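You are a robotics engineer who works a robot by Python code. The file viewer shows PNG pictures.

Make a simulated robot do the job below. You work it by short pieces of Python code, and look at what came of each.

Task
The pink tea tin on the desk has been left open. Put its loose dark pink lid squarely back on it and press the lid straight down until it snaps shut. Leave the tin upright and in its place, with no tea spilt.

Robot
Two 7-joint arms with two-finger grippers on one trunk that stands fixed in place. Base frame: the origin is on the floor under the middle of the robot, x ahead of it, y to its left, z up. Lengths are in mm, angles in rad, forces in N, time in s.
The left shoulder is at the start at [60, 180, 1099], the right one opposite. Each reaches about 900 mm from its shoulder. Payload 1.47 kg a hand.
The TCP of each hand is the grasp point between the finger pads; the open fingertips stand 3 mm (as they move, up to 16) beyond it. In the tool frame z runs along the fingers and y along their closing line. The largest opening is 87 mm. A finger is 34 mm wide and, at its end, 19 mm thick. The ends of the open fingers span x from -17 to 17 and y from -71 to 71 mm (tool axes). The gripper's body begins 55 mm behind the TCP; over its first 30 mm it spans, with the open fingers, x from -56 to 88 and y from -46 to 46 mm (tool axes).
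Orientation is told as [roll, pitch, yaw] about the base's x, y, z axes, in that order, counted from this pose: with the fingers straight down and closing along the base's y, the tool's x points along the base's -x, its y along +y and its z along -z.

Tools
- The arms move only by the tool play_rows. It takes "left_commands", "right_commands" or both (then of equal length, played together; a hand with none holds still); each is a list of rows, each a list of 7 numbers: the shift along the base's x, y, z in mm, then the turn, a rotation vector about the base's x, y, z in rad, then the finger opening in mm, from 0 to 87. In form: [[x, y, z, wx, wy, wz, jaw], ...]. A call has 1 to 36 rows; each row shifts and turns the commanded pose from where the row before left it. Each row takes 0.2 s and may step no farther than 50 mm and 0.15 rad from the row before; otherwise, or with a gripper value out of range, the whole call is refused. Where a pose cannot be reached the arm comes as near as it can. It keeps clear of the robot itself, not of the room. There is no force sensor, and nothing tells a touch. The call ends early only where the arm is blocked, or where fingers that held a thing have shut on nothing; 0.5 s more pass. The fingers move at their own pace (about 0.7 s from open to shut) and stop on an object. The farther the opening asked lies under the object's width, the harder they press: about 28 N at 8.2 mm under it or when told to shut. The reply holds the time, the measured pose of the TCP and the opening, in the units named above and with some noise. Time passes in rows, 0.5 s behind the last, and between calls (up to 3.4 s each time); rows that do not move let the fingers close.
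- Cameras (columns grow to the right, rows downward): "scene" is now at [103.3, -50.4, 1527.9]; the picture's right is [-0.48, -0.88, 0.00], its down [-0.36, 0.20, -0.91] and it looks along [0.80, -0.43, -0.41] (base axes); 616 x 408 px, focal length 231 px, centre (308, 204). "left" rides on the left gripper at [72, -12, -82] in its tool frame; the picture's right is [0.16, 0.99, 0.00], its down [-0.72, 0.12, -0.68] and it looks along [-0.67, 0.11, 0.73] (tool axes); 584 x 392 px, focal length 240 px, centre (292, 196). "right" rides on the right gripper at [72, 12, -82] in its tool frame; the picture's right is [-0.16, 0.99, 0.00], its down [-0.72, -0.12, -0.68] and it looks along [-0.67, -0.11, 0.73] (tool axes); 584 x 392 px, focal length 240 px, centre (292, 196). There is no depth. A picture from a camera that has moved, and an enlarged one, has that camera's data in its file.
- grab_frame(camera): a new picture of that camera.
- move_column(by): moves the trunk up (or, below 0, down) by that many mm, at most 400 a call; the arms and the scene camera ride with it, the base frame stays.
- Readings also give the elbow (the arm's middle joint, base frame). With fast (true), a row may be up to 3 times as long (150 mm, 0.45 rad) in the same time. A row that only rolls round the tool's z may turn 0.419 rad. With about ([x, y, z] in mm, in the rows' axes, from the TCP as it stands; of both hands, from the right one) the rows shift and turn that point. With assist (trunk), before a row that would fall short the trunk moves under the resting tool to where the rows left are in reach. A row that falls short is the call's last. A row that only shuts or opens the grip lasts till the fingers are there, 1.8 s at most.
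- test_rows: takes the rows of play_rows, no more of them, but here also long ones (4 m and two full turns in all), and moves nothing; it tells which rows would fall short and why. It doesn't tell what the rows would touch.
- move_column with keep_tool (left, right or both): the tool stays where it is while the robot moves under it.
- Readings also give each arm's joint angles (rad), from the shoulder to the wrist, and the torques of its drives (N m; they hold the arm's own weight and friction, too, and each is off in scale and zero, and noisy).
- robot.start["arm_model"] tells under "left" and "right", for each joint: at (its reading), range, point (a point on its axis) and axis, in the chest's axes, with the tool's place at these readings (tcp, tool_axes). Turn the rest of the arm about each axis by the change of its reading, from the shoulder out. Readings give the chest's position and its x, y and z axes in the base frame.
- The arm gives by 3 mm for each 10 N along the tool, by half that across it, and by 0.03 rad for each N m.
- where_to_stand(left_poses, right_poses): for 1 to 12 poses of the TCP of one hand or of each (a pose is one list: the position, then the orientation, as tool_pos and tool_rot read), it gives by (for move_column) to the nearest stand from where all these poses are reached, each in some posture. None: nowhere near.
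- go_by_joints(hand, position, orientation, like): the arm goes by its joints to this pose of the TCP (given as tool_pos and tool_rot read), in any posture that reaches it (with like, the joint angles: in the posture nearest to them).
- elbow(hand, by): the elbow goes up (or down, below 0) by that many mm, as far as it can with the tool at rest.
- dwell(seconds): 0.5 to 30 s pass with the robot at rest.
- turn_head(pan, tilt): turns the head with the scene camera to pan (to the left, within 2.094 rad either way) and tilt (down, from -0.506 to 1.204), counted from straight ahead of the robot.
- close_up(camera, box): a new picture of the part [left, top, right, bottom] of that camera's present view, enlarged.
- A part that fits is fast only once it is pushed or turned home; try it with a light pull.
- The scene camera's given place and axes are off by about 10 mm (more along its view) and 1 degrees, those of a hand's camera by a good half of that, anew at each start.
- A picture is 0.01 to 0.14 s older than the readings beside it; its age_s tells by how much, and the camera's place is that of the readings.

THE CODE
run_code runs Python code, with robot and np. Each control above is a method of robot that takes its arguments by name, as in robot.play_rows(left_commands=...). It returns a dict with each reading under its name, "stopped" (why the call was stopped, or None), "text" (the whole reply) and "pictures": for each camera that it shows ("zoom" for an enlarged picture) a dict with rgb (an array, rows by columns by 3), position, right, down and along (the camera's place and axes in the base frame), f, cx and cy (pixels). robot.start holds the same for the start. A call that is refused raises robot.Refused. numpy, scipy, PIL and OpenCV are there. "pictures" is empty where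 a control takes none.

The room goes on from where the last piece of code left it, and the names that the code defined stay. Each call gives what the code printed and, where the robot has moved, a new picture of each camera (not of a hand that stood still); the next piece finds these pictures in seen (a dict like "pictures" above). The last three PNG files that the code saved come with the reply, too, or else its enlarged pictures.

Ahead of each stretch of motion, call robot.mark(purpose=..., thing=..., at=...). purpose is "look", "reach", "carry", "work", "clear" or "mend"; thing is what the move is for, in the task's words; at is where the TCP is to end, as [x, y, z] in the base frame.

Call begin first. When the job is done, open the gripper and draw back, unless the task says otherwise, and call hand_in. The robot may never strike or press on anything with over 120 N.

Request:
begin()

```text
The code runs in /workdir/runs/start0.
t: 0.0
left_tool_pos: [530.0, -80.5, 1050.4]
left_tool_rot: [0.0, 0.0, -0.001]
left_grip_width: 86.8
left_joint angles: [-0.623, 0.757, -0.098, 1.534, -0.265, 1.052, 0.702]
left_joint torques: [-4.15, -17.47, 1.49, -5.92, 0.04, -0.14, -0.11]
left_elbow: [286.6, 109.6, 1377.6]
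right_tool_pos: [394.3, -500.4, 1085.8]
right_tool_rot: [0.0, 0.003, -0.001]
right_grip_width: 87.1
right_joint angles: [0.531, 0.126, -0.103, 1.791, -0.311, 1.037, -0.499]
right_joint torques: [-3.72, -14.22, 2.51, -6.97, 0.19, 0.14, -0.01]
right_elbow: [128.0, -340.9, 1418.7]
trunk travel left (down, up): [-98.0, 132.0]
chest position: [28.7, 1.0, 1098.6]
chest axes: [[1.0, 0.0, 0.0], [0.0, 1.0, 0.0], [0.0, 0.0, 1.0]]
head pan, tilt: [-0.496, 0.426]
at 0 s; pictures: scene, right, left
```

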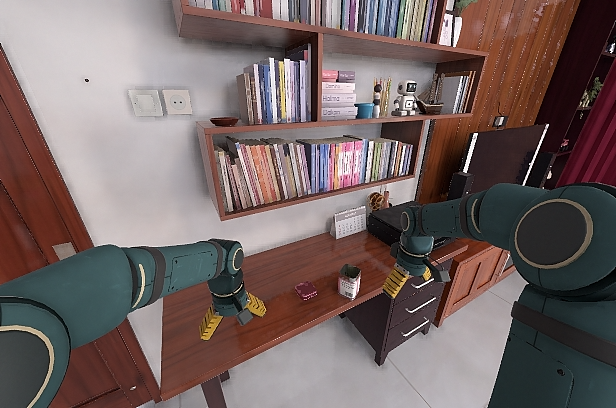

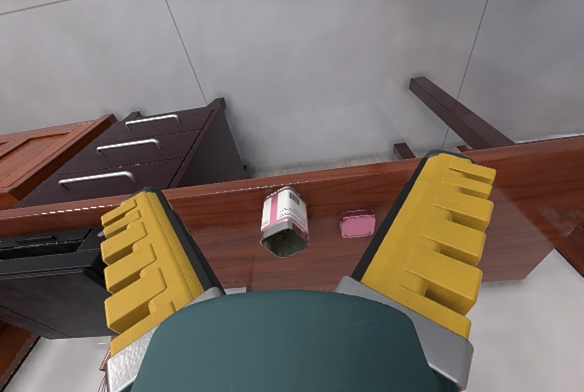

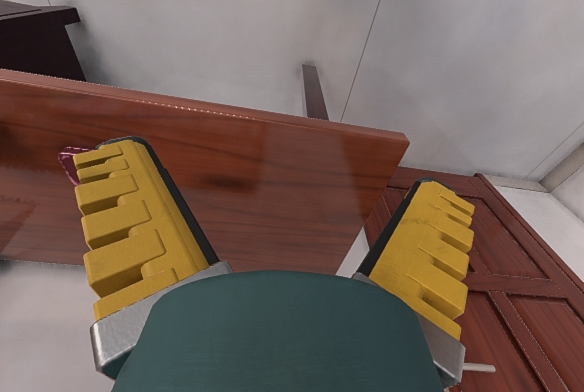

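```python
from PIL import Image
import json
P=robot.start['pictures']
for k,v in P.items():
    print(k,{a:(np.round(b,4).tolist() if a!='rgb' else b.shape) for a,b in v.items() if a not in ()})
print({k:v for k,v in robot.start.items() if k not in('pictures','text')})
z1=robot.close_up(camera='scene',box=[280,250,380,316])
z2=robot.close_up(camera='right',box=[245,170,395,270])
print(z1['text']); print(z1['pictures'].keys())
for z in (z1,z2):
    v=z['pictures']['zoom'];print({a:(np.round(b,4).tolist() if a!='rgb' else b.shape) for a,b in v.items()})
```

```text
scene {'position': [103.3, -50.4, 1527.9], 'right': [-0.4752, -0.8799, 0.0], 'down': [-0.3635, 0.1963, -0.9107], 'along': [0.8013, -0.4327, -0.4131], 'f': 231.3, 'cx': 308.0, 'cy': 204.0, 'age_s': 0.055, 'rgb': (408, 616, 3)}
right {'position': [321.1, -489.1, 1167.7], 'right': [0.1579, 0.9874, 0.0001], 'down': [0.7236, -0.1158, 0.6804], 'along': [0.6719, -0.1074, -0.7329], 'f': 240.4, 'cx': 292.0, 'cy': 196.0, 'age_s': 0.038, 'rgb': (392, 584, 3)}
left {'position': [457.9, -92.8, 1132.2], 'right': [-0.1587, 0.9873, 0.001], 'down': [0.723, 0.1156, 0.6812], 'along': [0.6725, 0.1088, -0.7321], 'f': 240.4, 'cx': 292.0, 'cy': 196.0, 'age_s': 0.042, 'rgb': (392, 584, 3)}
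{'stopped': None, 't': 0.0, 'left_tool_pos': [530.0, -80.5, 1050.4], 'left_tool_rot': [0.0, 0.0, -0.001], 'left_grip_width': 86.8, 'left_joint angles': [-0.623, 0.757, -0.098, 1.534, -0.265, 1.052, 0.702], 'left_joint torques': [-4.15, -17.47, 1.49, -5.92, 0.04, -0.14, -0.11], 'left_elbow': [286.6, 109.6, 1377.6], 'right_tool_pos': [394.3, -500.4, 1085.8], 'right_tool_rot': [0.0, 0.003, -0.001], 'right_grip_width': 87.1, 'right_joint angles': [0.531, 0.126, -0.103, 1.791, -0.311, 1.037, -0.499], 'right_joint torques': [-3.72, -14.22, 2.51, -6.97, 0.19, 0.14, -0.01], 'right_elbow': [128.0, -340.9, 1418.7], 'trunk travel left (down, up)': [-98.0, 132.0], 'chest position': [28.7, 1.0, 1098.6], 'chest axes': [[1.0, 0.0, 0.0], [0.0, 1.0, 0.0], [0.0, 0.0, 1.0]], 'head pan, tilt': [-0.496, 0.426], 'arm_model': {'left': {'at': [-0.62343, 0.75817, -0.09756, 1.53449, -0.26599, 1.05243, 0.70197], 'range': [[-2.25147, 2.25147], [-1.46608, 2.05949], [-2.56563, 2.56563], [0.03491, 2.56563], [-2.86234, 2.86234], [-2.00713, 2.00713], [-3.00197, 3.00197]], 'point': [[30.0, 122.9, -155.6], [30.0, 179.7, 0.0], [91.0, 165.7, 89.5], [257.4, 112.2, 278.7], [348.8, 47.8, 256.9], [500.3, -80.3, 143.7], [500.4, -80.3, 73.7]], 'axis': [[0.0, 0.3429, 0.9394], [0.5838, 0.7627, -0.2784], [-0.5583, 0.1281, -0.8197], [0.5235, 0.8208, -0.2283], [-0.6634, 0.5609, 0.4953], [0.6456, 0.7637, 0.0], [-0.0001, 0.0001, 1.0]], 'slides': [False, False, False, False, False, False, False], 'tcp': [500.4, -80.4, -48.7], 'tool_axes': [[-1.0, -0.0001, -0.0001], [-0.0001, 1.0, -0.0001], [0.0001, -0.0001, -1.0]]}, 'right': {'at': [0.5311, 0.12531, -0.1035, 1.79018, -0.31154, 1.0362, -0.49847], 'range': [[-2.25147, 2.25147], [-1.46608, 2.05949], [-2.56563, 2.56563], [0.03491, 2.56563], [-2.86234, 2.86234], [-2.00713, 2.00713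], [-3.00197, 3.00197]], 'point': [[30.0, -122.9, -155.6], [30.0, -179.7, 0.0], [41.8, -223.3, 99.4], [99.2, -344.3, 319.4], [191.0, -407.4, 295.4], [363.7, -501.3, 179.0], [363.7, -501.3, 109.0]], 'axis': [[0.0, 0.3429, -0.9394], [0.5064, 0.81, 0.2957], [0.1078, -0.3997, 0.9103], [0.5921, 0.7613, 0.2642], [0.756, -0.4112, -0.5092], [0.4781, 0.8783, 0.0004], [0.0004, 0.0003, -1.0]], 'slides': [False, False, False, False, False, False, False], 'tcp': [363.8, -501.3, -13.4], 'tool_axes': [[-1.0, 0.0, -0.0004], [0.0, 1.0, 0.0003], [0.0004, 0.0003, -1.0]]}}}
6.16 times; it has an f, cx and cy of its own
dict_keys(['zoom'])
{'position': [103.3, -50.4, 1527.9], 'right': [-0.4752, -0.8799, 0.0], 'down': [-0.3635, 0.1963, -0.9107], 'along': [0.8013, -0.4327, -0.4131], 'f': 1425.1, 'cx': 172.5, 'cy': -282.6, 'age_s': 0.055, 'rgb': (408, 616, 3)}
{'position': [321.1, -489.1, 1167.7], 'right': [0.1579, 0.9874, 0.0001], 'down': [0.7236, -0.1158, 0.6804], 'along': [0.6719, -0.1074, -0.7329], 'f': 936.1, 'cx': 183.0, 'cy': 102.6, 'age_s': 0.038, 'rgb': (392, 584, 3)}
at 0 s; pictures: 002_zoom.png, 003_zoom.png
```

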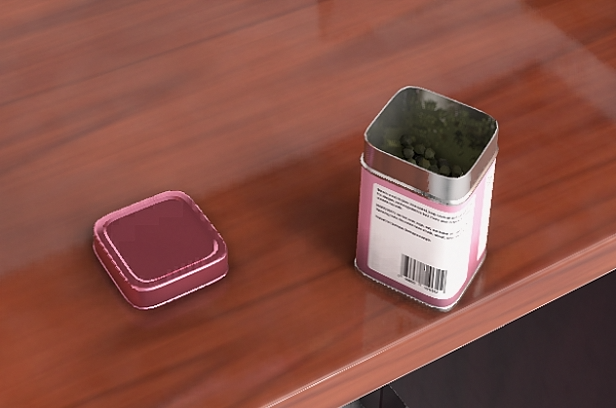

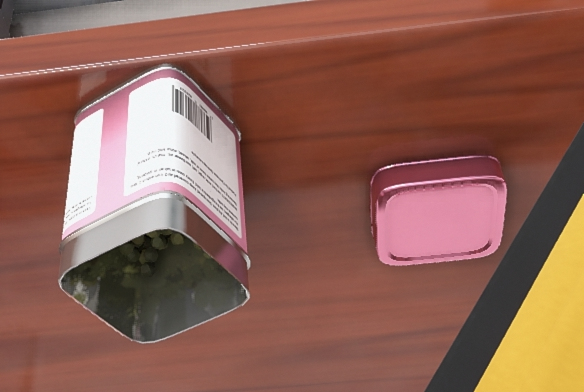

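```python
def zoom(cam,box):
    return robot.close_up(camera=cam,box=box)['pictures']['zoom']
def save(v,name,s=2):
    im=Image.fromarray(v['rgb'].astype(np.uint8)); im=im.resize((im.width*s,im.height*s),Image.LANCZOS); im.save(name)
S0=z1['pictures']['zoom']; R0=z2['pictures']['zoom']
Rt=zoom('right',[228,183,342,260]); Rl=zoom('right',[315,195,402,253])
save(S0,'S0.png');save(Rt,'Rt.png');save(Rl,'Rl.png')
for v in (Rt,Rl): print({a:(np.round(b,4).tolist() if a!='rgb' else b.shape) for a,b in v.items()})
```

```text
{'position': [321.1, -489.1, 1167.7], 'right': [0.1579, 0.9874, 0.0001], 'down': [0.7236, -0.1158, 0.6804], 'along': [0.6719, -0.1074, -0.7329], 'f': 1224.0, 'cx': 327.6, 'cy': 66.2, 'age_s': 0.038, 'rgb': (392, 584, 3)}
{'position': [321.1, -489.1, 1167.7], 'right': [0.1579, 0.9874, 0.0001], 'down': [0.7236, -0.1158, 0.6804], 'along': [0.6719, -0.1074, -0.7329], 'f': 1613.9, 'cx': -154.4, 'cy': 8.0, 'age_s': 0.038, 'rgb': (392, 584, 3)}
at 0 s; pictures: S0.png, Rt.png, Rl.png
```

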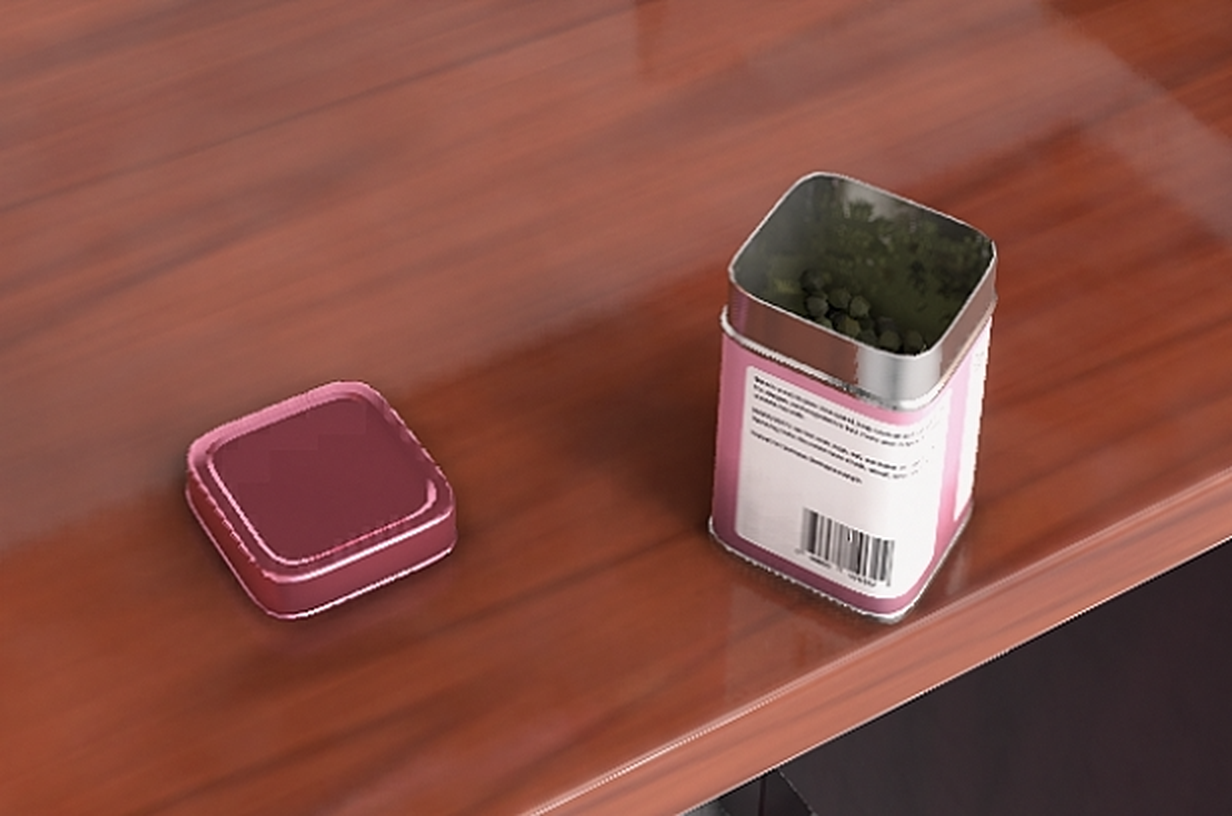

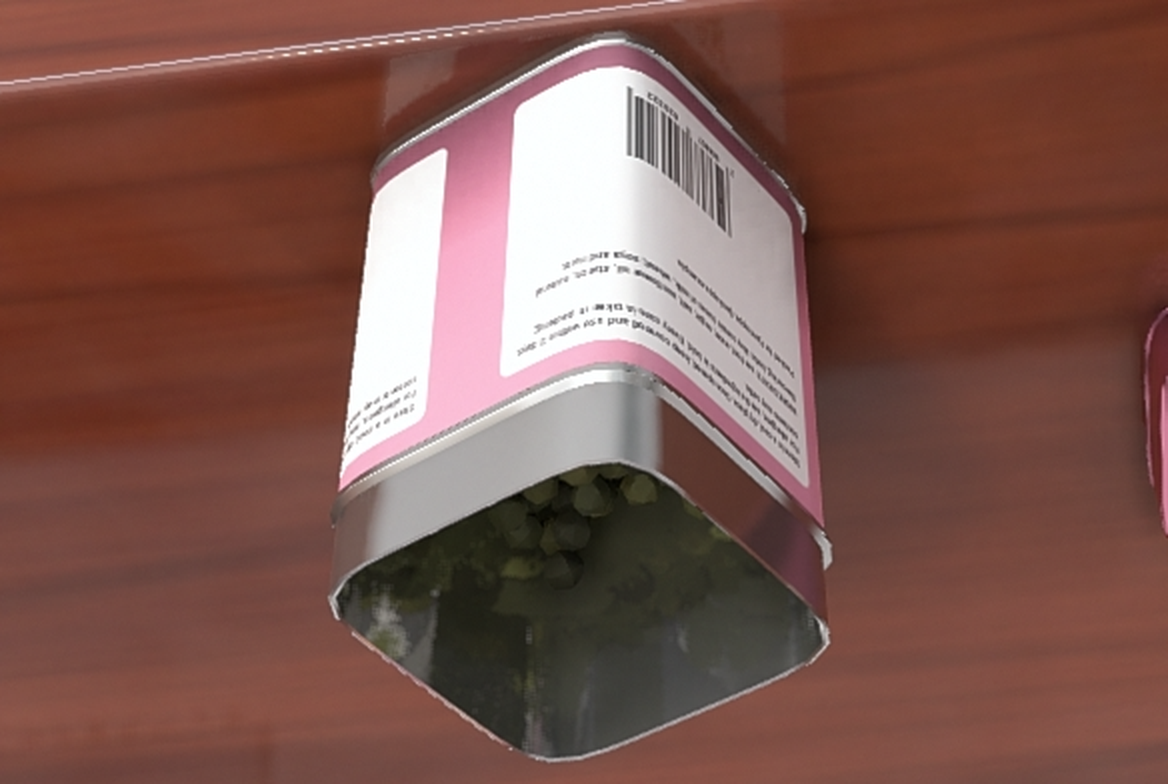

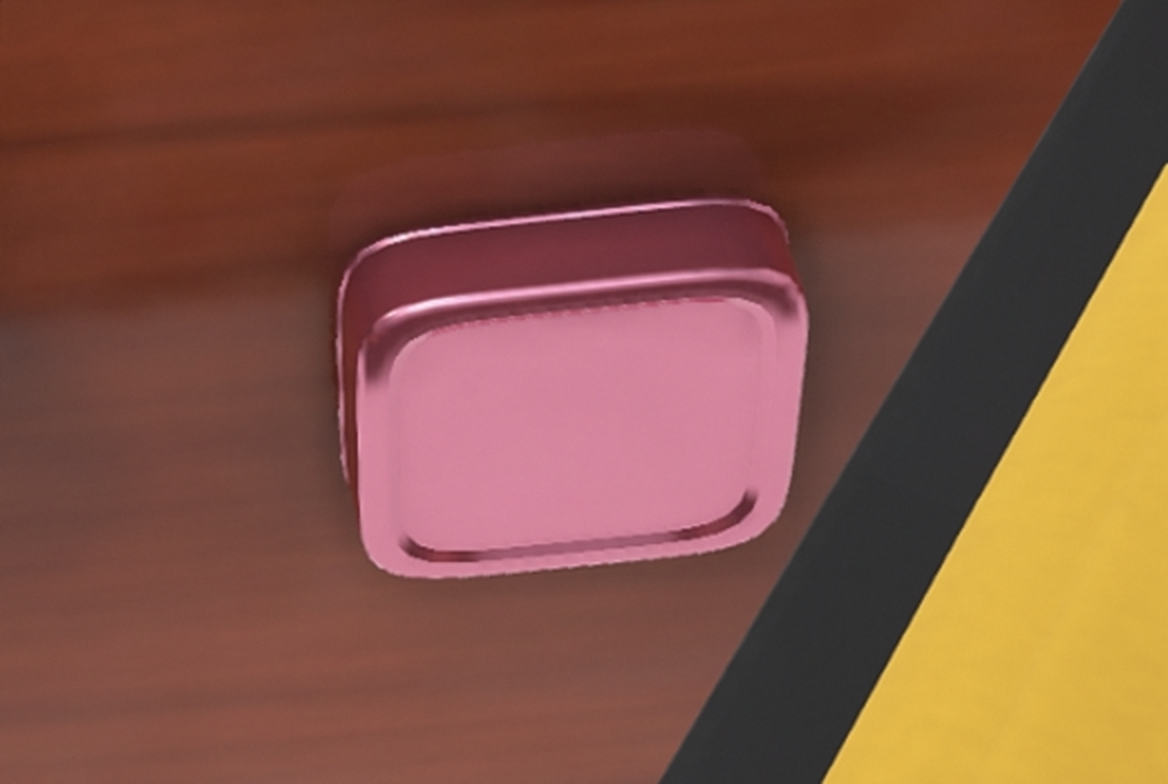

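```python
from scipy.optimize import least_squares
from scipy.spatial.transform import Rotation as Rot
import cv2
def cam(v): return np.array(v['position'],float),np.array([v['right'],v['down'],v['along']],float)
def ray(v,uv,s=2):
    p,M=cam(v); uv=np.atleast_2d(np.array(uv,float))/s
    d=np.c_[(uv[:,0]-v['cx'])/v['f'],(uv[:,1]-v['cy'])/v['f'],np.ones(len(uv))]@M
    return p,d/np.linalg.norm(d,axis=1)[:,None]
def onz(v,uv,z,s=2):
    p,d=ray(v,uv,s); return p+d*((z-p[2])/d[:,2])[:,None]
def proj(v,X,s=2):
    p,M=cam(v); c=(np.atleast_2d(X)-p)@M.T
    return np.c_[c[:,0]/c[:,2]*v['f']+v['cx'],c[:,1]/c[:,2]*v['f']+v['cy']]*s
def tri(*obs):
    A=np.zeros((3,3));b=np.zeros(3);L=[]
    for v,uv in obs:
        p,d=ray(v,uv);d=d[0];Q=np.eye(3)-np.outer(d,d);A+=Q;b+=Q@p;L.append((p,Q))
    X=np.linalg.solve(A,b);return X,[np.linalg.norm(Q@(X-p)) for p,Q in L]
def sdf(xy,cx,cy,yaw,a,b,r):
    c,s=np.cos(yaw),np.sin(yaw);d=xy[:,:2]-[cx,cy]
    q=np.abs(np.c_[d@[c,s],d@[-s,c]])-[a/2-r,b/2-r]
    return np.linalg.norm(np.maximum(q,0),axis=1)+np.minimum(q.max(1),0)-r
def rsq(cx,cy,z,yaw,a,b,r,n=8):
    pts=[]
    for k,(sx,sy) in enumerate([(1,1),(-1,1),(-1,-1),(1,-1)]):
        for t in np.linspace(0,np.pi/2,n):
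            pts.append([sx*(a/2-r)+r*np.cos(t+k*np.pi/2),sy*(b/2-r)+r*np.sin(t+k*np.pi/2)])
    pts=np.array(pts);c,s=np.cos(yaw),np.sin(yaw)
    return np.c_[pts@np.array([[c,s],[-s,c]])+[cx,cy],np.full(len(pts),z)]
print('barcode',tri((S0,(803,507)),(Rt,(731,236))),tri((S0,(895,541)),(Rt,(627,156))))
print('rim ctr',tri((S0,(862,262)),(Rt,(582,607))))
print('lid ctr',tri((S0,(322,476)),(Rl,(580,427))))
rimS=[(729,272),(735,255),(765,215),(795,182),(810,174),(825,172),(850,177),(900,195),(950,215),(985,232),(996,247),(995,262),(970,303),(940,343),(925,353),(905,356),(880,351),(830,331),(780,310),(745,293),(732,282)]
rimR=[(331,602),(340,582),(365,565),(450,525),(550,478),(590,464),(620,462),(650,472),(700,510),(800,595),(825,622),(829,640),(812,662),(700,712),(600,755),(560,762),(525,755),(500,740),(400,665),(345,622)]
lidS=[(188,460),(195,440),(250,412),(320,384),(345,380),(372,388),(410,435),(445,480),(455,505),(440,523),(370,555),(305,580),(280,583),(260,571),(225,522),(195,478)]
lidR=[(360,360),(372,325),(410,305),(500,292),(650,275),(750,267),(790,280),(807,315),(800,420),(790,500),(770,532),(730,551),(600,565),(450,578),(400,576),(370,560),(358,520),(358,440)]
def fit1(v,pts,z,y0=0.):
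    X=onz(v,pts,z);c=X.mean(0)
    best=None
    for y in (0,.4,.8,-.4):
        r=least_squares(lambda p:sdf(X,*p),[c[0],c[1],y,65,65,12])
        if best is None or r.cost<best.cost-1e-6:best=r
    return np.round(best.x,3),round(np.sqrt(2*best.cost/len(X)),2)
for z in (840,860,880,900):
    print(z,fit1(S0,rimS,z),fit1(Rt,rimR,z))
for z in (740,760,780,800):
    print(z,fit1(S0,lidS,z),fit1(Rl,lidR,z))
```

```text
barcode (array([ 666.81320621, -527.69767166,  814.41255022]), [np.float64(6.777073999656518), np.float64(6.777073999656286)]) (array([ 640.17217082, -544.68697423,  815.37934399]), [np.float64(7.0631652498721795), np.float64(7.063165249872159)])
rim ctr (array([ 681.9809774 , -558.4821663 ,  892.50087159]), [np.float64(5.827991167058605), np.float64(5.8279911670583315)])
lid ctr (array([ 771.89914334, -402.15203334,  797.36648977]), [np.float64(7.866573254707702), np.float64(7.866573254707716)])
840 (array([ 722.864, -595.166,   -1.079,   79.502,   79.296,   16.874]), np.float64(0.3)) (array([ 766.825, -576.717,   -1.099,   88.43 ,   88.947,   15.661]), np.float64(0.37))
860 (array([ 7.04851e+02, -5.79328e+02,  4.91000e-01,  7.69910e+01,
        7.71910e+01,  1.63840e+01]), np.float64(0.29)) (array([ 739.622, -571.369,   -1.099,   83.033,   83.519,   14.705]), np.float64(0.34))
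880 (array([ 6.86837e+02, -5.63489e+02,  4.91000e-01,  7.46850e+01,
        7.48790e+01,  1.58930e+01]), np.float64(0.28)) (array([ 7.12418e+02, -5.66022e+02,  4.72000e-01,  7.80900e+01,
        7.76360e+01,  1.37500e+01]), np.float64(0.32))
900 (array([ 6.68824e+02, -5.47651e+02,  4.91000e-01,  7.23800e+01,
        7.25680e+01,  1.54020e+01]), np.float64(0.27)) (array([ 685.215, -560.675,   -1.099,   72.239,   72.661,   12.794]), np.float64(0.3))
740 (array([ 8.13701e+02, -4.23130e+02,  9.00000e-03,  8.33990e+01,
        8.05610e+01,  1.60170e+01]), np.float64(0.39)) (array([ 8.56998e+02, -3.90411e+02, -3.00000e-03,  9.14660e+01,
        8.89310e+01,  1.62930e+01]), np.float64(0.38))
760 (array([ 7.95668e+02, -4.13669e+02,  9.00000e-03,  8.12820e+01,
        7.85160e+01,  1.56110e+01]), np.float64(0.38)) (array([ 8.31938e+02, -3.95026e+02, -3.00000e-03,  8.71890e+01,
        8.47730e+01,  1.55310e+01]), np.float64(0.36))
780 (array([ 7.77635e+02, -4.04207e+02,  9.00000e-03,  7.91650e+01,
        7.64710e+01,  1.52040e+01]), np.float64(0.37)) (array([ 8.06879e+02, -3.99641e+02, -3.00000e-03,  8.29120e+01,
        8.06140e+01,  1.47690e+01]), np.float64(0.34))
800 (array([ 7.59602e+02, -3.94746e+02,  9.00000e-03,  7.70480e+01,
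        7.44260e+01,  1.47980e+01]), np.float64(0.36)) (array([ 7.81819e+02, -4.04255e+02, -3.00000e-03,  7.86350e+01,
        7.64560e+01,  1.40070e+01]), np.float64(0.32))
at 0 s; pictures: none, as the robot has not moved
```

```python
R_base=np.diag([-1.,1,-1])
def Rt_of(rpy): return Rot.from_euler('xyz',rpy).as_matrix()@R_base
st=robot.start
def delta(p0,r0,p1,r1,jaw):
    w=(Rot.from_euler('xyz',r1)*Rot.from_euler('xyz',r0).inv()).as_rotvec()
    return [*(np.array(p1)-p0),*w,jaw]
for th in (0,10,15,20,25,30):
    t=-np.radians(th)
    poses=[[778,-404,795,0,t,0],[770,-404,930,0,t,0],[685,-560,940,0,t,-1.095],[685,-560,890,0,t,-1.095]]
    try:
        w=robot.where_to_stand(right_poses=poses); print(th,w['text'])
    except Exception as e: print(th,e)
    rows=[];p0=np.array(st['right_tool_pos']);r0=st['right_tool_rot']
    for q in poses:
        rows.append([float(x) for x in delta(p0,r0,q[:3],q[3:],87)]);p0=np.array(q[:3]);r0=q[3:]
    print('   ',robot.test_rows(right_commands=rows)['text'])
```

```text
0 by: None
    right hand would fall short: row 1, 2, 3, 4 (row 1: the arm is stretched; short by 75.0 mm and 0.0 rad; no clear posture reaches the last pose from here; it does with the tool turned by [-0.157, -0.506, 0.0] rad about the base axes; with assist the robot looks for a place from which the rows are in reach)
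10 by: None
    right hand would fall short: row 1, 2, 3 (row 1: the arm is stretched; short by 35.0 mm and 0.017 rad; another posture of the arm reaches the last pose; with assist the robot looks for a place from which the rows are in reach)
15 by: None
    right hand would fall short: row 1 (row 1: the arm is stretched; short by 13.0 mm and 0.0 rad; another posture of the arm reaches the last pose; with assist the robot looks for a place from which the rows are in reach)
20 by: None
    every row is in reach
25 by: None
    every row is in reach
30 by: None
    every row is in reach
at 0 s; pictures: scene
```

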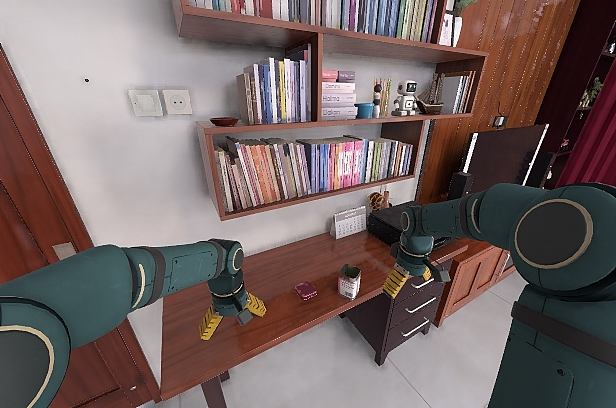

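```python
sc=P['scene']
print('desk back',onz(sc,[(250,256),(325,233)],785,1))
print('desk front',onz(sc,[(162,396),(380,291)],785,1))
for x in (850,900,950):
    p,d=ray(sc,[(222,219),(415,177)],1);print(x,p+d*((x-p[0])/d[:,0])[:,None])
# bottoms
botR=[(374,175),(385,155),(450,115),(520,75),(585,40),(615,33),(645,42),(700,92),(760,157),(800,205),(806,222)]
lbR=[(338,310),(345,270),(370,246),(410,231),(550,214),(700,199),(745,199),(775,211),(788,238),(336,380),(340,450)]
for z in (770,775,780,785,790):
    print(z,np.round(sdf(onz(Rt,botR,z),685.2,-560.7,-1.099,72.4,72.4,13),1),np.round(sdf(onz(Rl,lbR,z),781.8,-404.3,0,77,77,14),1))
AM=st['arm_model']['right']
def fk(q,AM=AM):
    R=np.eye(3);t=np.zeros(3);pts=[]
    for i in range(7):
        a=np.array(AM['axis'][i]);a/=np.linalg.norm(a);p=np.array(AM['point'][i])
        pts.append(R@p+t)
        Ri=Rot.from_rotvec(a*(q[i]-AM['at'][i])).as_matrix()
        t=t+R@(p-Ri@p);R=R@Ri
    return R@np.array(AM['tcp'])+t,R@np.array(AM['tool_axes']).T,np.array(pts)
for e in (0.035,0.2,0.4,0.6,0.8,1.0):
    q=np.array(AM['at']);q[3]=e;pts=fk(q)[2];print(e,np.linalg.norm(pts[5]-pts[1]))
sh=np.array([58.7,-178.7,1098.6])
for th in (20,22,25,28):
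    t=-np.radians(th)
    print(th,[round(np.linalg.norm(np.array(q[:3])-192.4*Rt_of(q[3:])[:,2]-sh)) for q in [[780,-404,793,0,t,0],[685,-560,940,0,t,-1.095],[685,-560,890,0,t,-1.095],[685,-560,915,0,t,-0.55]]])
```

```text
desk back [[1111.81176144 -252.31888048  785.        ]
 [1118.85050639 -716.48096107  785.        ]]
desk front [[ 611.36464036  131.12258053  785.        ]
 [ 611.23802156 -672.49026013  785.        ]]
850 [[  850.          -123.01369422  1158.49790861]
 [  850.         -1082.84732283  1160.72433613]]
900 [[  900.          -127.87600132  1133.76226569]
 [  900.         -1151.98133401  1136.13777768]]
950 [[  950.          -132.73830842  1109.02662277]
 [  950.         -1221.11534518  1111.55121923]]
770 [ 11.1   5.  -11.8 -11.7 -12.  -14.2 -10.7  -9.6  -8.7   8.1  13.4] [ -1.1  -2.6  -7.2 -14.3 -14.1 -11.8  -3.9   1.5   4.3  -0.2   3.7]
775 [  7.6   2.1  -8.5  -8.3  -8.7 -10.5  -8.2  -7.   -7.5   4.3   9.2] [-0.5 -2.  -6.2 -9.1 -8.7 -8.9 -4.6 -0.   2.7  0.3  1. ]
780 [ 4.5  0.3 -5.1 -5.  -5.3 -6.3 -5.6 -4.5 -4.9  1.3  5.5] [ 0.1 -1.2 -2.9 -3.6 -3.2 -3.5 -2.3 -0.5  1.1  0.9  0.7]
785 [ 2.5  0.1 -1.8 -1.6 -1.9 -2.  -2.5 -1.9 -2.4 -0.4  2.5] [0.7 1.3 1.8 1.9 2.3 2.  1.8 1.4 0.  1.5 1.3]
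790 [ 1.8  1.5  1.6  1.8  1.7  2.3  1.2  0.6  0.2 -0.3  0.7] [1.6 5.2 6.9 7.5 7.8 7.5 6.7 4.9 1.1 2.1 1.8]
0.035 701.2301405913354
0.2 704.0188754872701
0.4 700.9893456299634
0.6 690.966907742604
0.8 674.0521982341788
1.0 650.4151284996116
20 [704, 678, 679, 667]
22 [699, 673, 673, 661]
25 [691, 665, 666, 652]
28 [684, 658, 659, 643]
at 0 s; pictures: none, as the robot has not moved
```

```python
cmd={'p':np.array(st['right_tool_pos'],float),'r':np.array([0,0,0.])}
def mkrows(way,jaw,vmax=38,wmax=0.12,nmin=3,ease=True):
    # way: list of (pos,rpy); smooth path through them
    from scipy.interpolate import PchipInterpolator
    K=np.array([np.r_[cmd['p'],cmd['r']]]+[np.r_[p,r] for p,r in way],float)
    seg=[max(np.linalg.norm(b[:3]-a[:3])/vmax,(Rot.from_euler('xyz',b[3:])*Rot.from_euler('xyz',a[3:]).inv()).magnitude()/wmax,1e-3) for a,b in zip(K[:-1],K[1:])]
    s=np.r_[0,np.cumsum(seg)];n=max(nmin,int(np.ceil(s[-1]+(1.6 if ease else 0))))
    w=np.ones(n)
    if ease:
        for i,f in enumerate((0.4,0.8)):
            if n>2*i+1: w[i]=w[-1-i]=f
    u=np.r_[0,np.cumsum(w)]/w.sum()*s[-1]
    Q=PchipInterpolator(s,K)(u)
    return [[float(x) for x in delta(a[:3],a[3:],b[:3],b[3:],jaw)] for a,b in zip(Q[:-1],Q[1:])],K[-1]
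def show(r):
    print({k:r[k] for k in ('stopped','t','right_tool_pos','right_tool_rot','right_grip_width','right_joint angles','right_joint torques','chest position')})
def go(way,jaw,**kw):
    global last
    rows,K=mkrows(way,jaw,**kw)
    t=robot.test_rows(right_commands=rows)['text']
    if 'every row is in reach' not in t: print(t);return None
    last=robot.play_rows(right_commands=rows);cmd['p']=K[:3].copy();cmd['r']=K[3:].copy()
    print(len(rows),'rows');show(last);return last
def zoomat(camname,X,pad=6,v=None):
    v=v or robot.grab_frame(camera=camname)['pictures'][camname]
    uv=proj(v,X,1);H,W=v['rgb'].shape[:2]
    lo=uv.min(0)-pad;hi=uv.max(0)+pad;c=(lo+hi)/2;w=min(W,max(hi[0]-lo[0],(hi[1]-lo[1])*W/H));h=w*H/W
    l=np.clip(c[0]-w/2,0,W-w);t=np.clip(c[1]-h/2,0,H-h)
    return zoom(camname,[int(l),int(t),int(l+w),int(t+h)])
TH=-np.radians(25)
robot.mark(purpose='reach',thing='dark pink lid',at=[778,-404,798])
go([([605,-450,985],[0,-0.30,0])],87)
tinbox=np.r_[rsq(685,-560,900,-1.095,76,76,13),rsq(685,-560,786,-1.095,76,76,13)]
lidbox=np.r_[rsq(780,-404,805,0,80,80,13),rsq(780,-404,786,0,80,80,13)]
A_r=last
At=zoomat('right',tinbox,10);Al=zoomat('right',lidbox,10)
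save(At,'At.png');save(Al,'Al.png')
```

```text
8 rows
{'stopped': None, 't': 2.1, 'right_tool_pos': [604.7, -450.7, 983.9], 'right_tool_rot': [-0.002, -0.299, 0.0], 'right_grip_width': 87.1, 'right_joint angles': [0.421, 0.567, -0.033, 1.51, -0.25, 0.654, -0.332], 'right_joint torques': [-6.23, -19.52, 3.22, -7.07, 0.21, -0.29, -0.04], 'chest position': [28.7, 1.1, 1098.6]}
at 2 s; pictures: scene, right, At.png, Al.png
```

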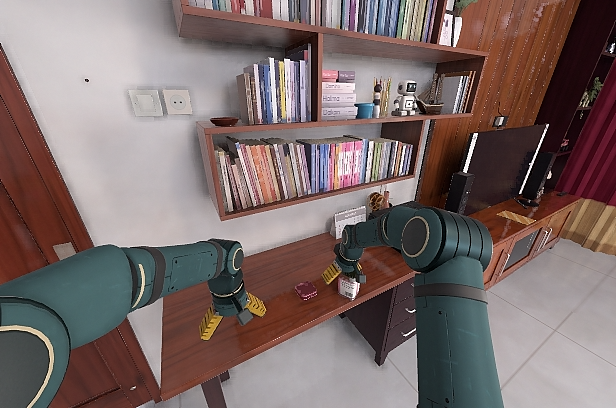

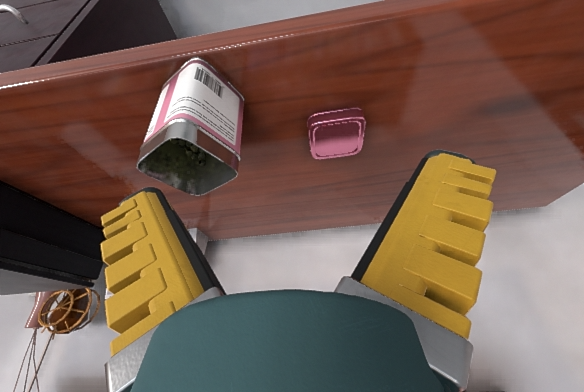

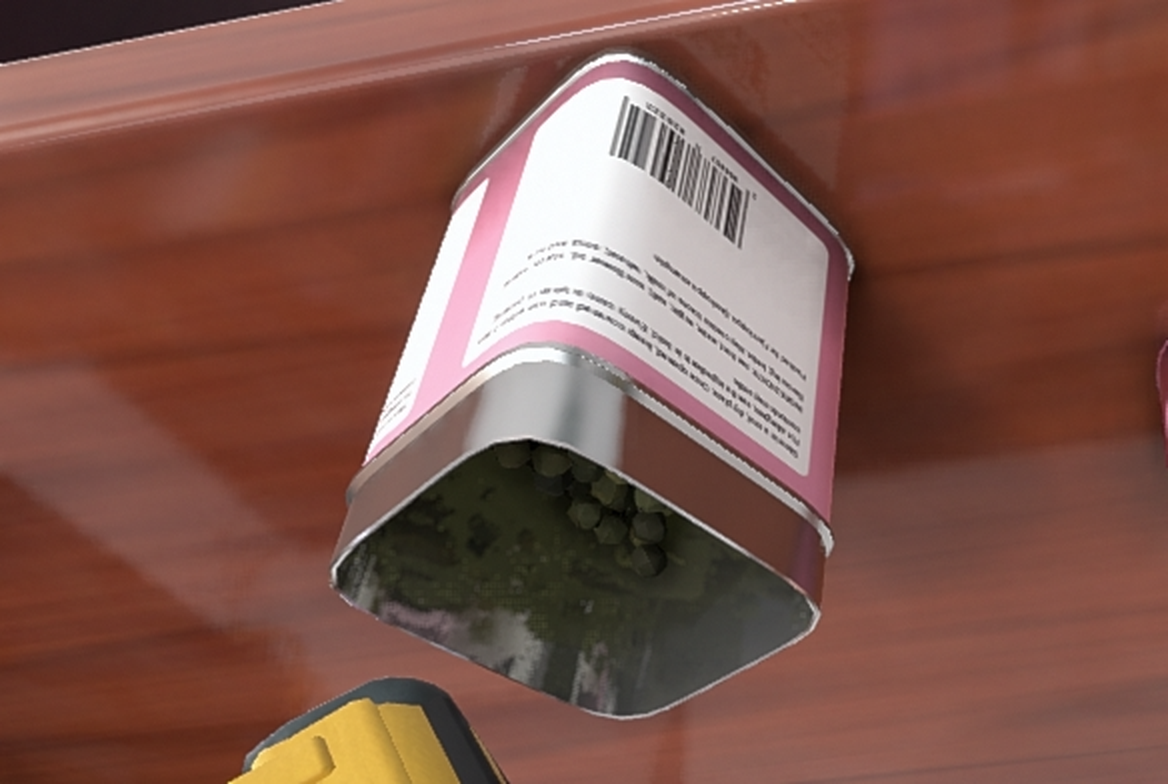

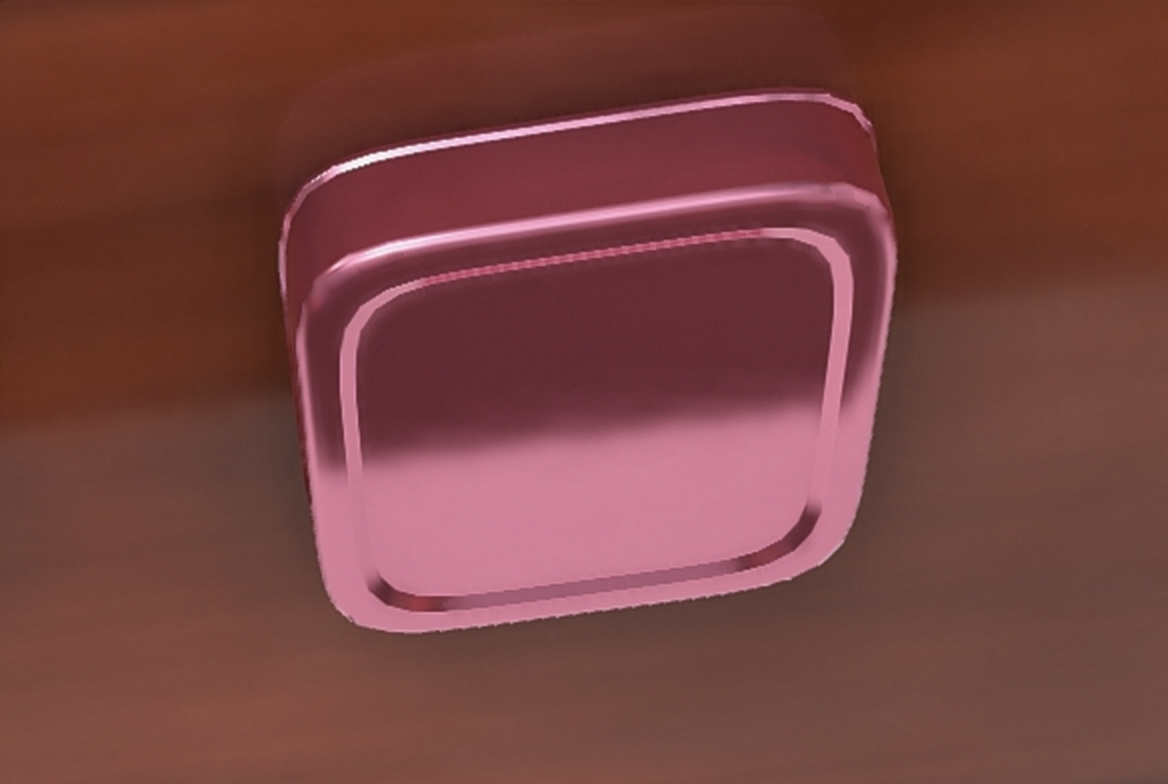

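```python
rimA=[(331,575),(338,555),(355,538),(410,496),(465,456),(495,442),(530,438),(565,446),(620,474),(700,524),(780,574),(808,597),(819,615),(812,632),(780,652),(720,683),(660,712),(625,719),(590,714),(550,698),(450,652),(360,609),(340,595)]
botA=[(452,205),(462,183),(510,133),(560,85),(590,60),(615,51),(645,58),(700,103),(770,168),(830,225),(850,250),(854,268)]
lidA=[(298,340),(305,295),(335,266),(385,243),(500,224),(650,201),(780,182),(835,182),(872,197),(892,225),(896,265),(880,390),(862,500),(846,545),(820,568),(780,584),(600,610),(440,632),(390,632),(352,622),(328,595),(318,540),(307,440)]
lbA=[(279,260),(283,218),(305,185),(345,162),(400,146),(550,121),(700,98),(780,88),(830,91),(860,107),(874,132)]
print('barcode',tri((At,(741,248)),(Rt,(731,236))),tri((At,(611,154)),(Rt,(627,156))),tri((At,(626,96)),(Rt,(628,87))))
for z in (895,900,905,910):
    print(z,fit1(S0,rimS,z),fit1(Rt,rimR,z),fit1(At,rimA,z),sep='\n   ')
np.set_printoptions(suppress=True,linewidth=160)
for z in (800,805,810,815):
    print(z,fit1(S0,lidS,z),fit1(Rl,lidR,z),fit1(Al,lidA,z),sep='\n   ')
print({a:(np.round(b,4).tolist() if a!='rgb' else b.shape) for a,b in At.items()})
print({a:(np.round(b,4).tolist() if a!='rgb' else b.shape) for a,b in Al.items()})
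FL=zoom('right',[40,170,290,338]);FR=zoom('right',[290,140,580,335]);save(FL,'FL.png');save(FR,'FR.png')
```

```text
barcode (array([ 665.5663874 , -527.98100371,  822.71711301]), [np.float64(1.829028068372064), np.float64(1.8290280683721036)]) (array([ 640.30396194, -544.61279694,  822.81594999]), [np.float64(2.0641727391001146), np.float64(2.0641727390999365)]) (array([ 640.19534338, -544.54676144,  803.22383816]), [np.float64(1.9125059210122715), np.float64(1.9125059210121562)])
895
   (array([ 6.73327e+02, -5.51610e+02,  4.91000e-01,  7.29560e+01,
        7.31460e+01,  1.55250e+01]), np.float64(0.28))
   (array([ 692.016, -562.011,   -2.67 ,   74.019,   73.589,   13.033]), np.float64(0.3))
   (array([ 686.334, -561.856,   -4.255,   75.26 ,   75.086,   15.229]), np.float64(0.31))
900
   (array([ 6.68824e+02, -5.47651e+02,  4.91000e-01,  7.23800e+01,
        7.25680e+01,  1.54020e+01]), np.float64(0.27))
   (array([ 685.215, -560.675,   -1.099,   72.239,   72.661,   12.794]), np.float64(0.3))
   (array([ 6.80235e+02, -5.57613e+02,  4.57000e-01,  7.24950e+01,
        7.26630e+01,  1.47040e+01]), np.float64(0.3))
905
   (array([ 6.64321e+02, -5.43691e+02,  4.91000e-01,  7.18030e+01,
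        7.19900e+01,  1.52800e+01]), np.float64(0.27))
   (array([ 678.414, -559.338,   -1.099,   70.89 ,   71.304,   12.555]), np.float64(0.29))
   (array([ 6.74137e+02, -5.53370e+02,  4.57000e-01,  6.99040e+01,
        7.00660e+01,  1.41780e+01]), np.float64(0.29))
910
   (array([ 6.59818e+02, -5.39731e+02,  4.91000e-01,  7.12270e+01,
        7.14120e+01,  1.51570e+01]), np.float64(0.27))
   (array([ 671.614, -558.001,   -1.099,   69.541,   69.947,   12.316]), np.float64(0.29))
   (array([ 6.68038e+02, -5.49127e+02,  4.57000e-01,  6.73140e+01,
        6.74690e+01,  1.36530e+01]), np.float64(0.28))
800
   (array([ 759.602, -394.746,    0.009,   77.048,   74.426,   14.798]), np.float64(0.36))
   (array([ 781.819, -404.255,   -0.003,   78.635,   76.456,   14.007]), np.float64(0.32))
   (array([ 776.486, -402.944,    0.002,   78.09 ,   76.214,   14.437]), np.float64(0.23))
805
   (array([ 755.094, -392.381,    0.009,   76.519,   73.915,   14.696]), np.float64(0.35))
   (array([ 775.554, -405.409,   -0.003,   77.566,   75.416,   13.817]), np.float64(0.32))
   (array([ 770.923, -403.693,    0.002,   76.463,   74.626,   14.137]), np.float64(0.22))
810
   (array([ 750.586, -390.015,    0.009,   75.99 ,   73.404,   14.594]), np.float64(0.35))
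   (array([ 769.289, -406.563,   -0.003,   76.497,   74.376,   13.626]), np.float64(0.32))
   (array([ 765.361, -404.443,    0.002,   74.835,   73.037,   13.836]), np.float64(0.22))
815
   (array([ 746.078, -387.65 ,    0.009,   75.46 ,   72.893,   14.493]), np.float64(0.35))
   (array([ 763.025, -407.717,   -0.003,   75.427,   73.337,   13.436]), np.float64(0.31))
   (array([ 759.798, -405.192,    0.002,   73.208,   71.449,   13.535]), np.float64(0.21))
{'position': [509.6, -438.9, 1039.9], 'right': [0.149, 0.9878, 0.046], 'down': [0.491, -0.1142, 0.8636], 'along': [0.8584, -0.1061, -0.502], 'f': 581.8, 'cx': 541.2, 'cy': 360.5, 'age_s': 0.055, 'rgb': (392, 584, 3)}
{'position': [509.6, -438.9, 1039.9], 'right': [0.149, 0.9878, 0.046], 'down': [0.491, -0.1142, 0.8636], 'along': [0.8584, -0.1061, -0.502], 'f': 1276.4, 'cx': 58.4, 'cy': 511.9, 'age_s': 0.055, 'rgb': (392, 584, 3)}
at 2 s; pictures: FL.png, FR.png
```

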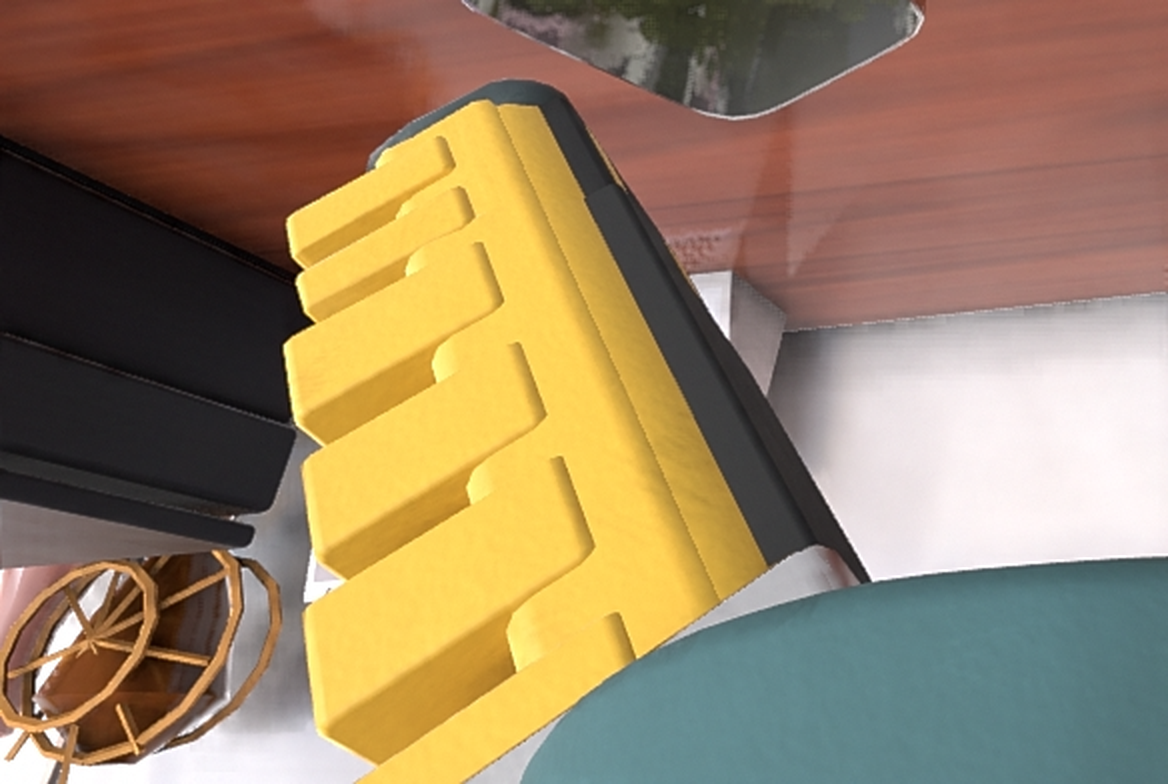

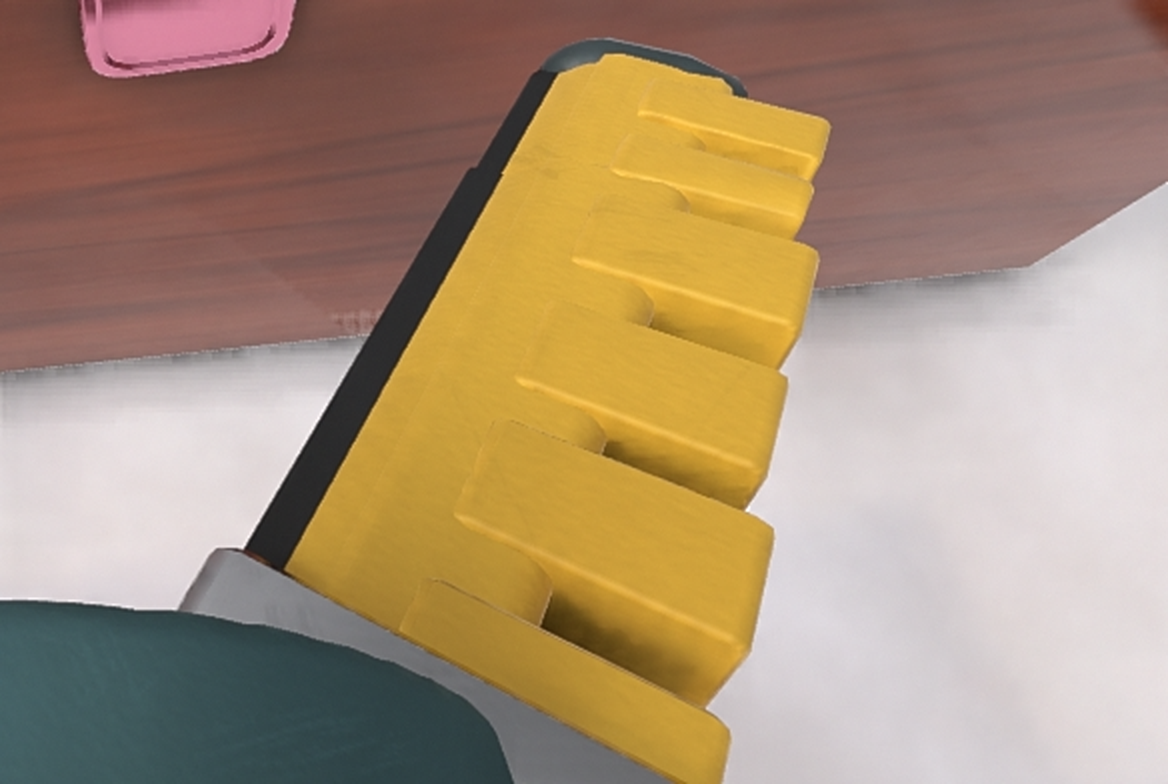

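```python
def tool_cam(v,r):
    R=Rt_of(r['right_tool_rot']);p=np.array(r['right_tool_pos']);c,M=cam(v)
    w=dict(v);w['position']=R.T@(c-p);M=M@R;w['right'],w['down'],w['along']=M;return w
FLt=tool_cam(FL,A_r);FRt=tool_cam(FR,A_r)
print(FLt['position'],cam(FLt)[1])
def onx(v,uv,x):
    p,d=ray(v,uv);return p+d*((x-p[0])/d[:,0])[:,None]
def mirror(v):
    w=dict(v)
    for k in('position','right','down','along'): w[k]=np.array(v[k])*[1,-1,1]
    return w
pairs={'pad step':((615,183),(470,168)),'pad step outer':((585,197),(502,175)),'pad tip outer':((539,107),(559,72)),'pad tip inner':((562,97),(540,70)),'pad base inner':((815,543),(245,548)),
'rib1':((288,220),(829,120)),'rib3':((284,345),(818,250)),'rib4':((302,462),(787,375)),'rib5':((304,608),(773,527)),
'n3':((502,304),(574,262)),'n4':((545,416),(517,381)),'n5':((593,548),(456,515)),'n2':((473,218),(613,170)),'n1':((454,168),(639,112))}
for k,(a,b) in pairs.items():
    X,e=tri((mirror(FLt),a),(FRt,b));print(k,np.round(X,1),np.round(e,2))
print(onx(FRt,[(540,70),(470,168),(245,548)],13));print(onx(FLt,[(562,97),(615,183),(815,543)],13))
T1=zoom('right',[110,178,200,238]);T2=zoom('right',[395,143,485,203]);save(T1,'T1.png');save(T2,'T2.png')
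G=zoom('scene',[180,275,285,345]);save(G,'G.png')
```

```text
[ 74.38493419  11.63691957 -81.55190781] [[-0.15593908  0.98779789 -0.00204451]
 [-0.72360118 -0.11556107 -0.68042235]
 [-0.67244262 -0.10463463  0.73279212]]
pad step [ 19.5  40.8 -21.3] [0.03 0.03]
pad step outer [ 19.3  42.9 -22.4] [0.06 0.06]
pad tip outer [ 19.4  52.  -10.3] [0.1 0.1]
pad tip inner [18.2 51.6 -8. ] [0.01 0.01]
pad base inner [ 18.7  17.4 -51.9] [0.1 0.1]
rib1 [ 21.7  65.6 -23.4] [0.14 0.14]
rib3 [ 22.2  57.3 -36.3] [0.08 0.08]
rib4 [ 21.8  50.5 -45.5] [0.05 0.05]
rib5 [ 21.6  44.7 -54.7] [0. 0.]
n3 [ 21.1  43.2 -33.9] [0.06 0.06]
n4 [ 21.1  35.9 -43.4] [0.06 0.06]
n5 [ 20.8  29.3 -52.2] [0.01 0.01]
n2 [ 21.3  49.5 -25.3] [0.06 0.06]
n1 [ 21.3  54.1 -19.3] [0.07 0.07]
[[ 13.          55.29664131  -1.13773994]
 [ 13.          44.1880906  -14.23005475]
 [ 13.          17.95156128 -48.99110901]]
[[ 13.         -57.47603218  -1.1029952 ]
 [ 13.         -46.96873041 -14.13201643]
 [ 13.         -20.38503185 -48.74929683]]
at 2 s; pictures: T1.png, T2.png, G.png
```

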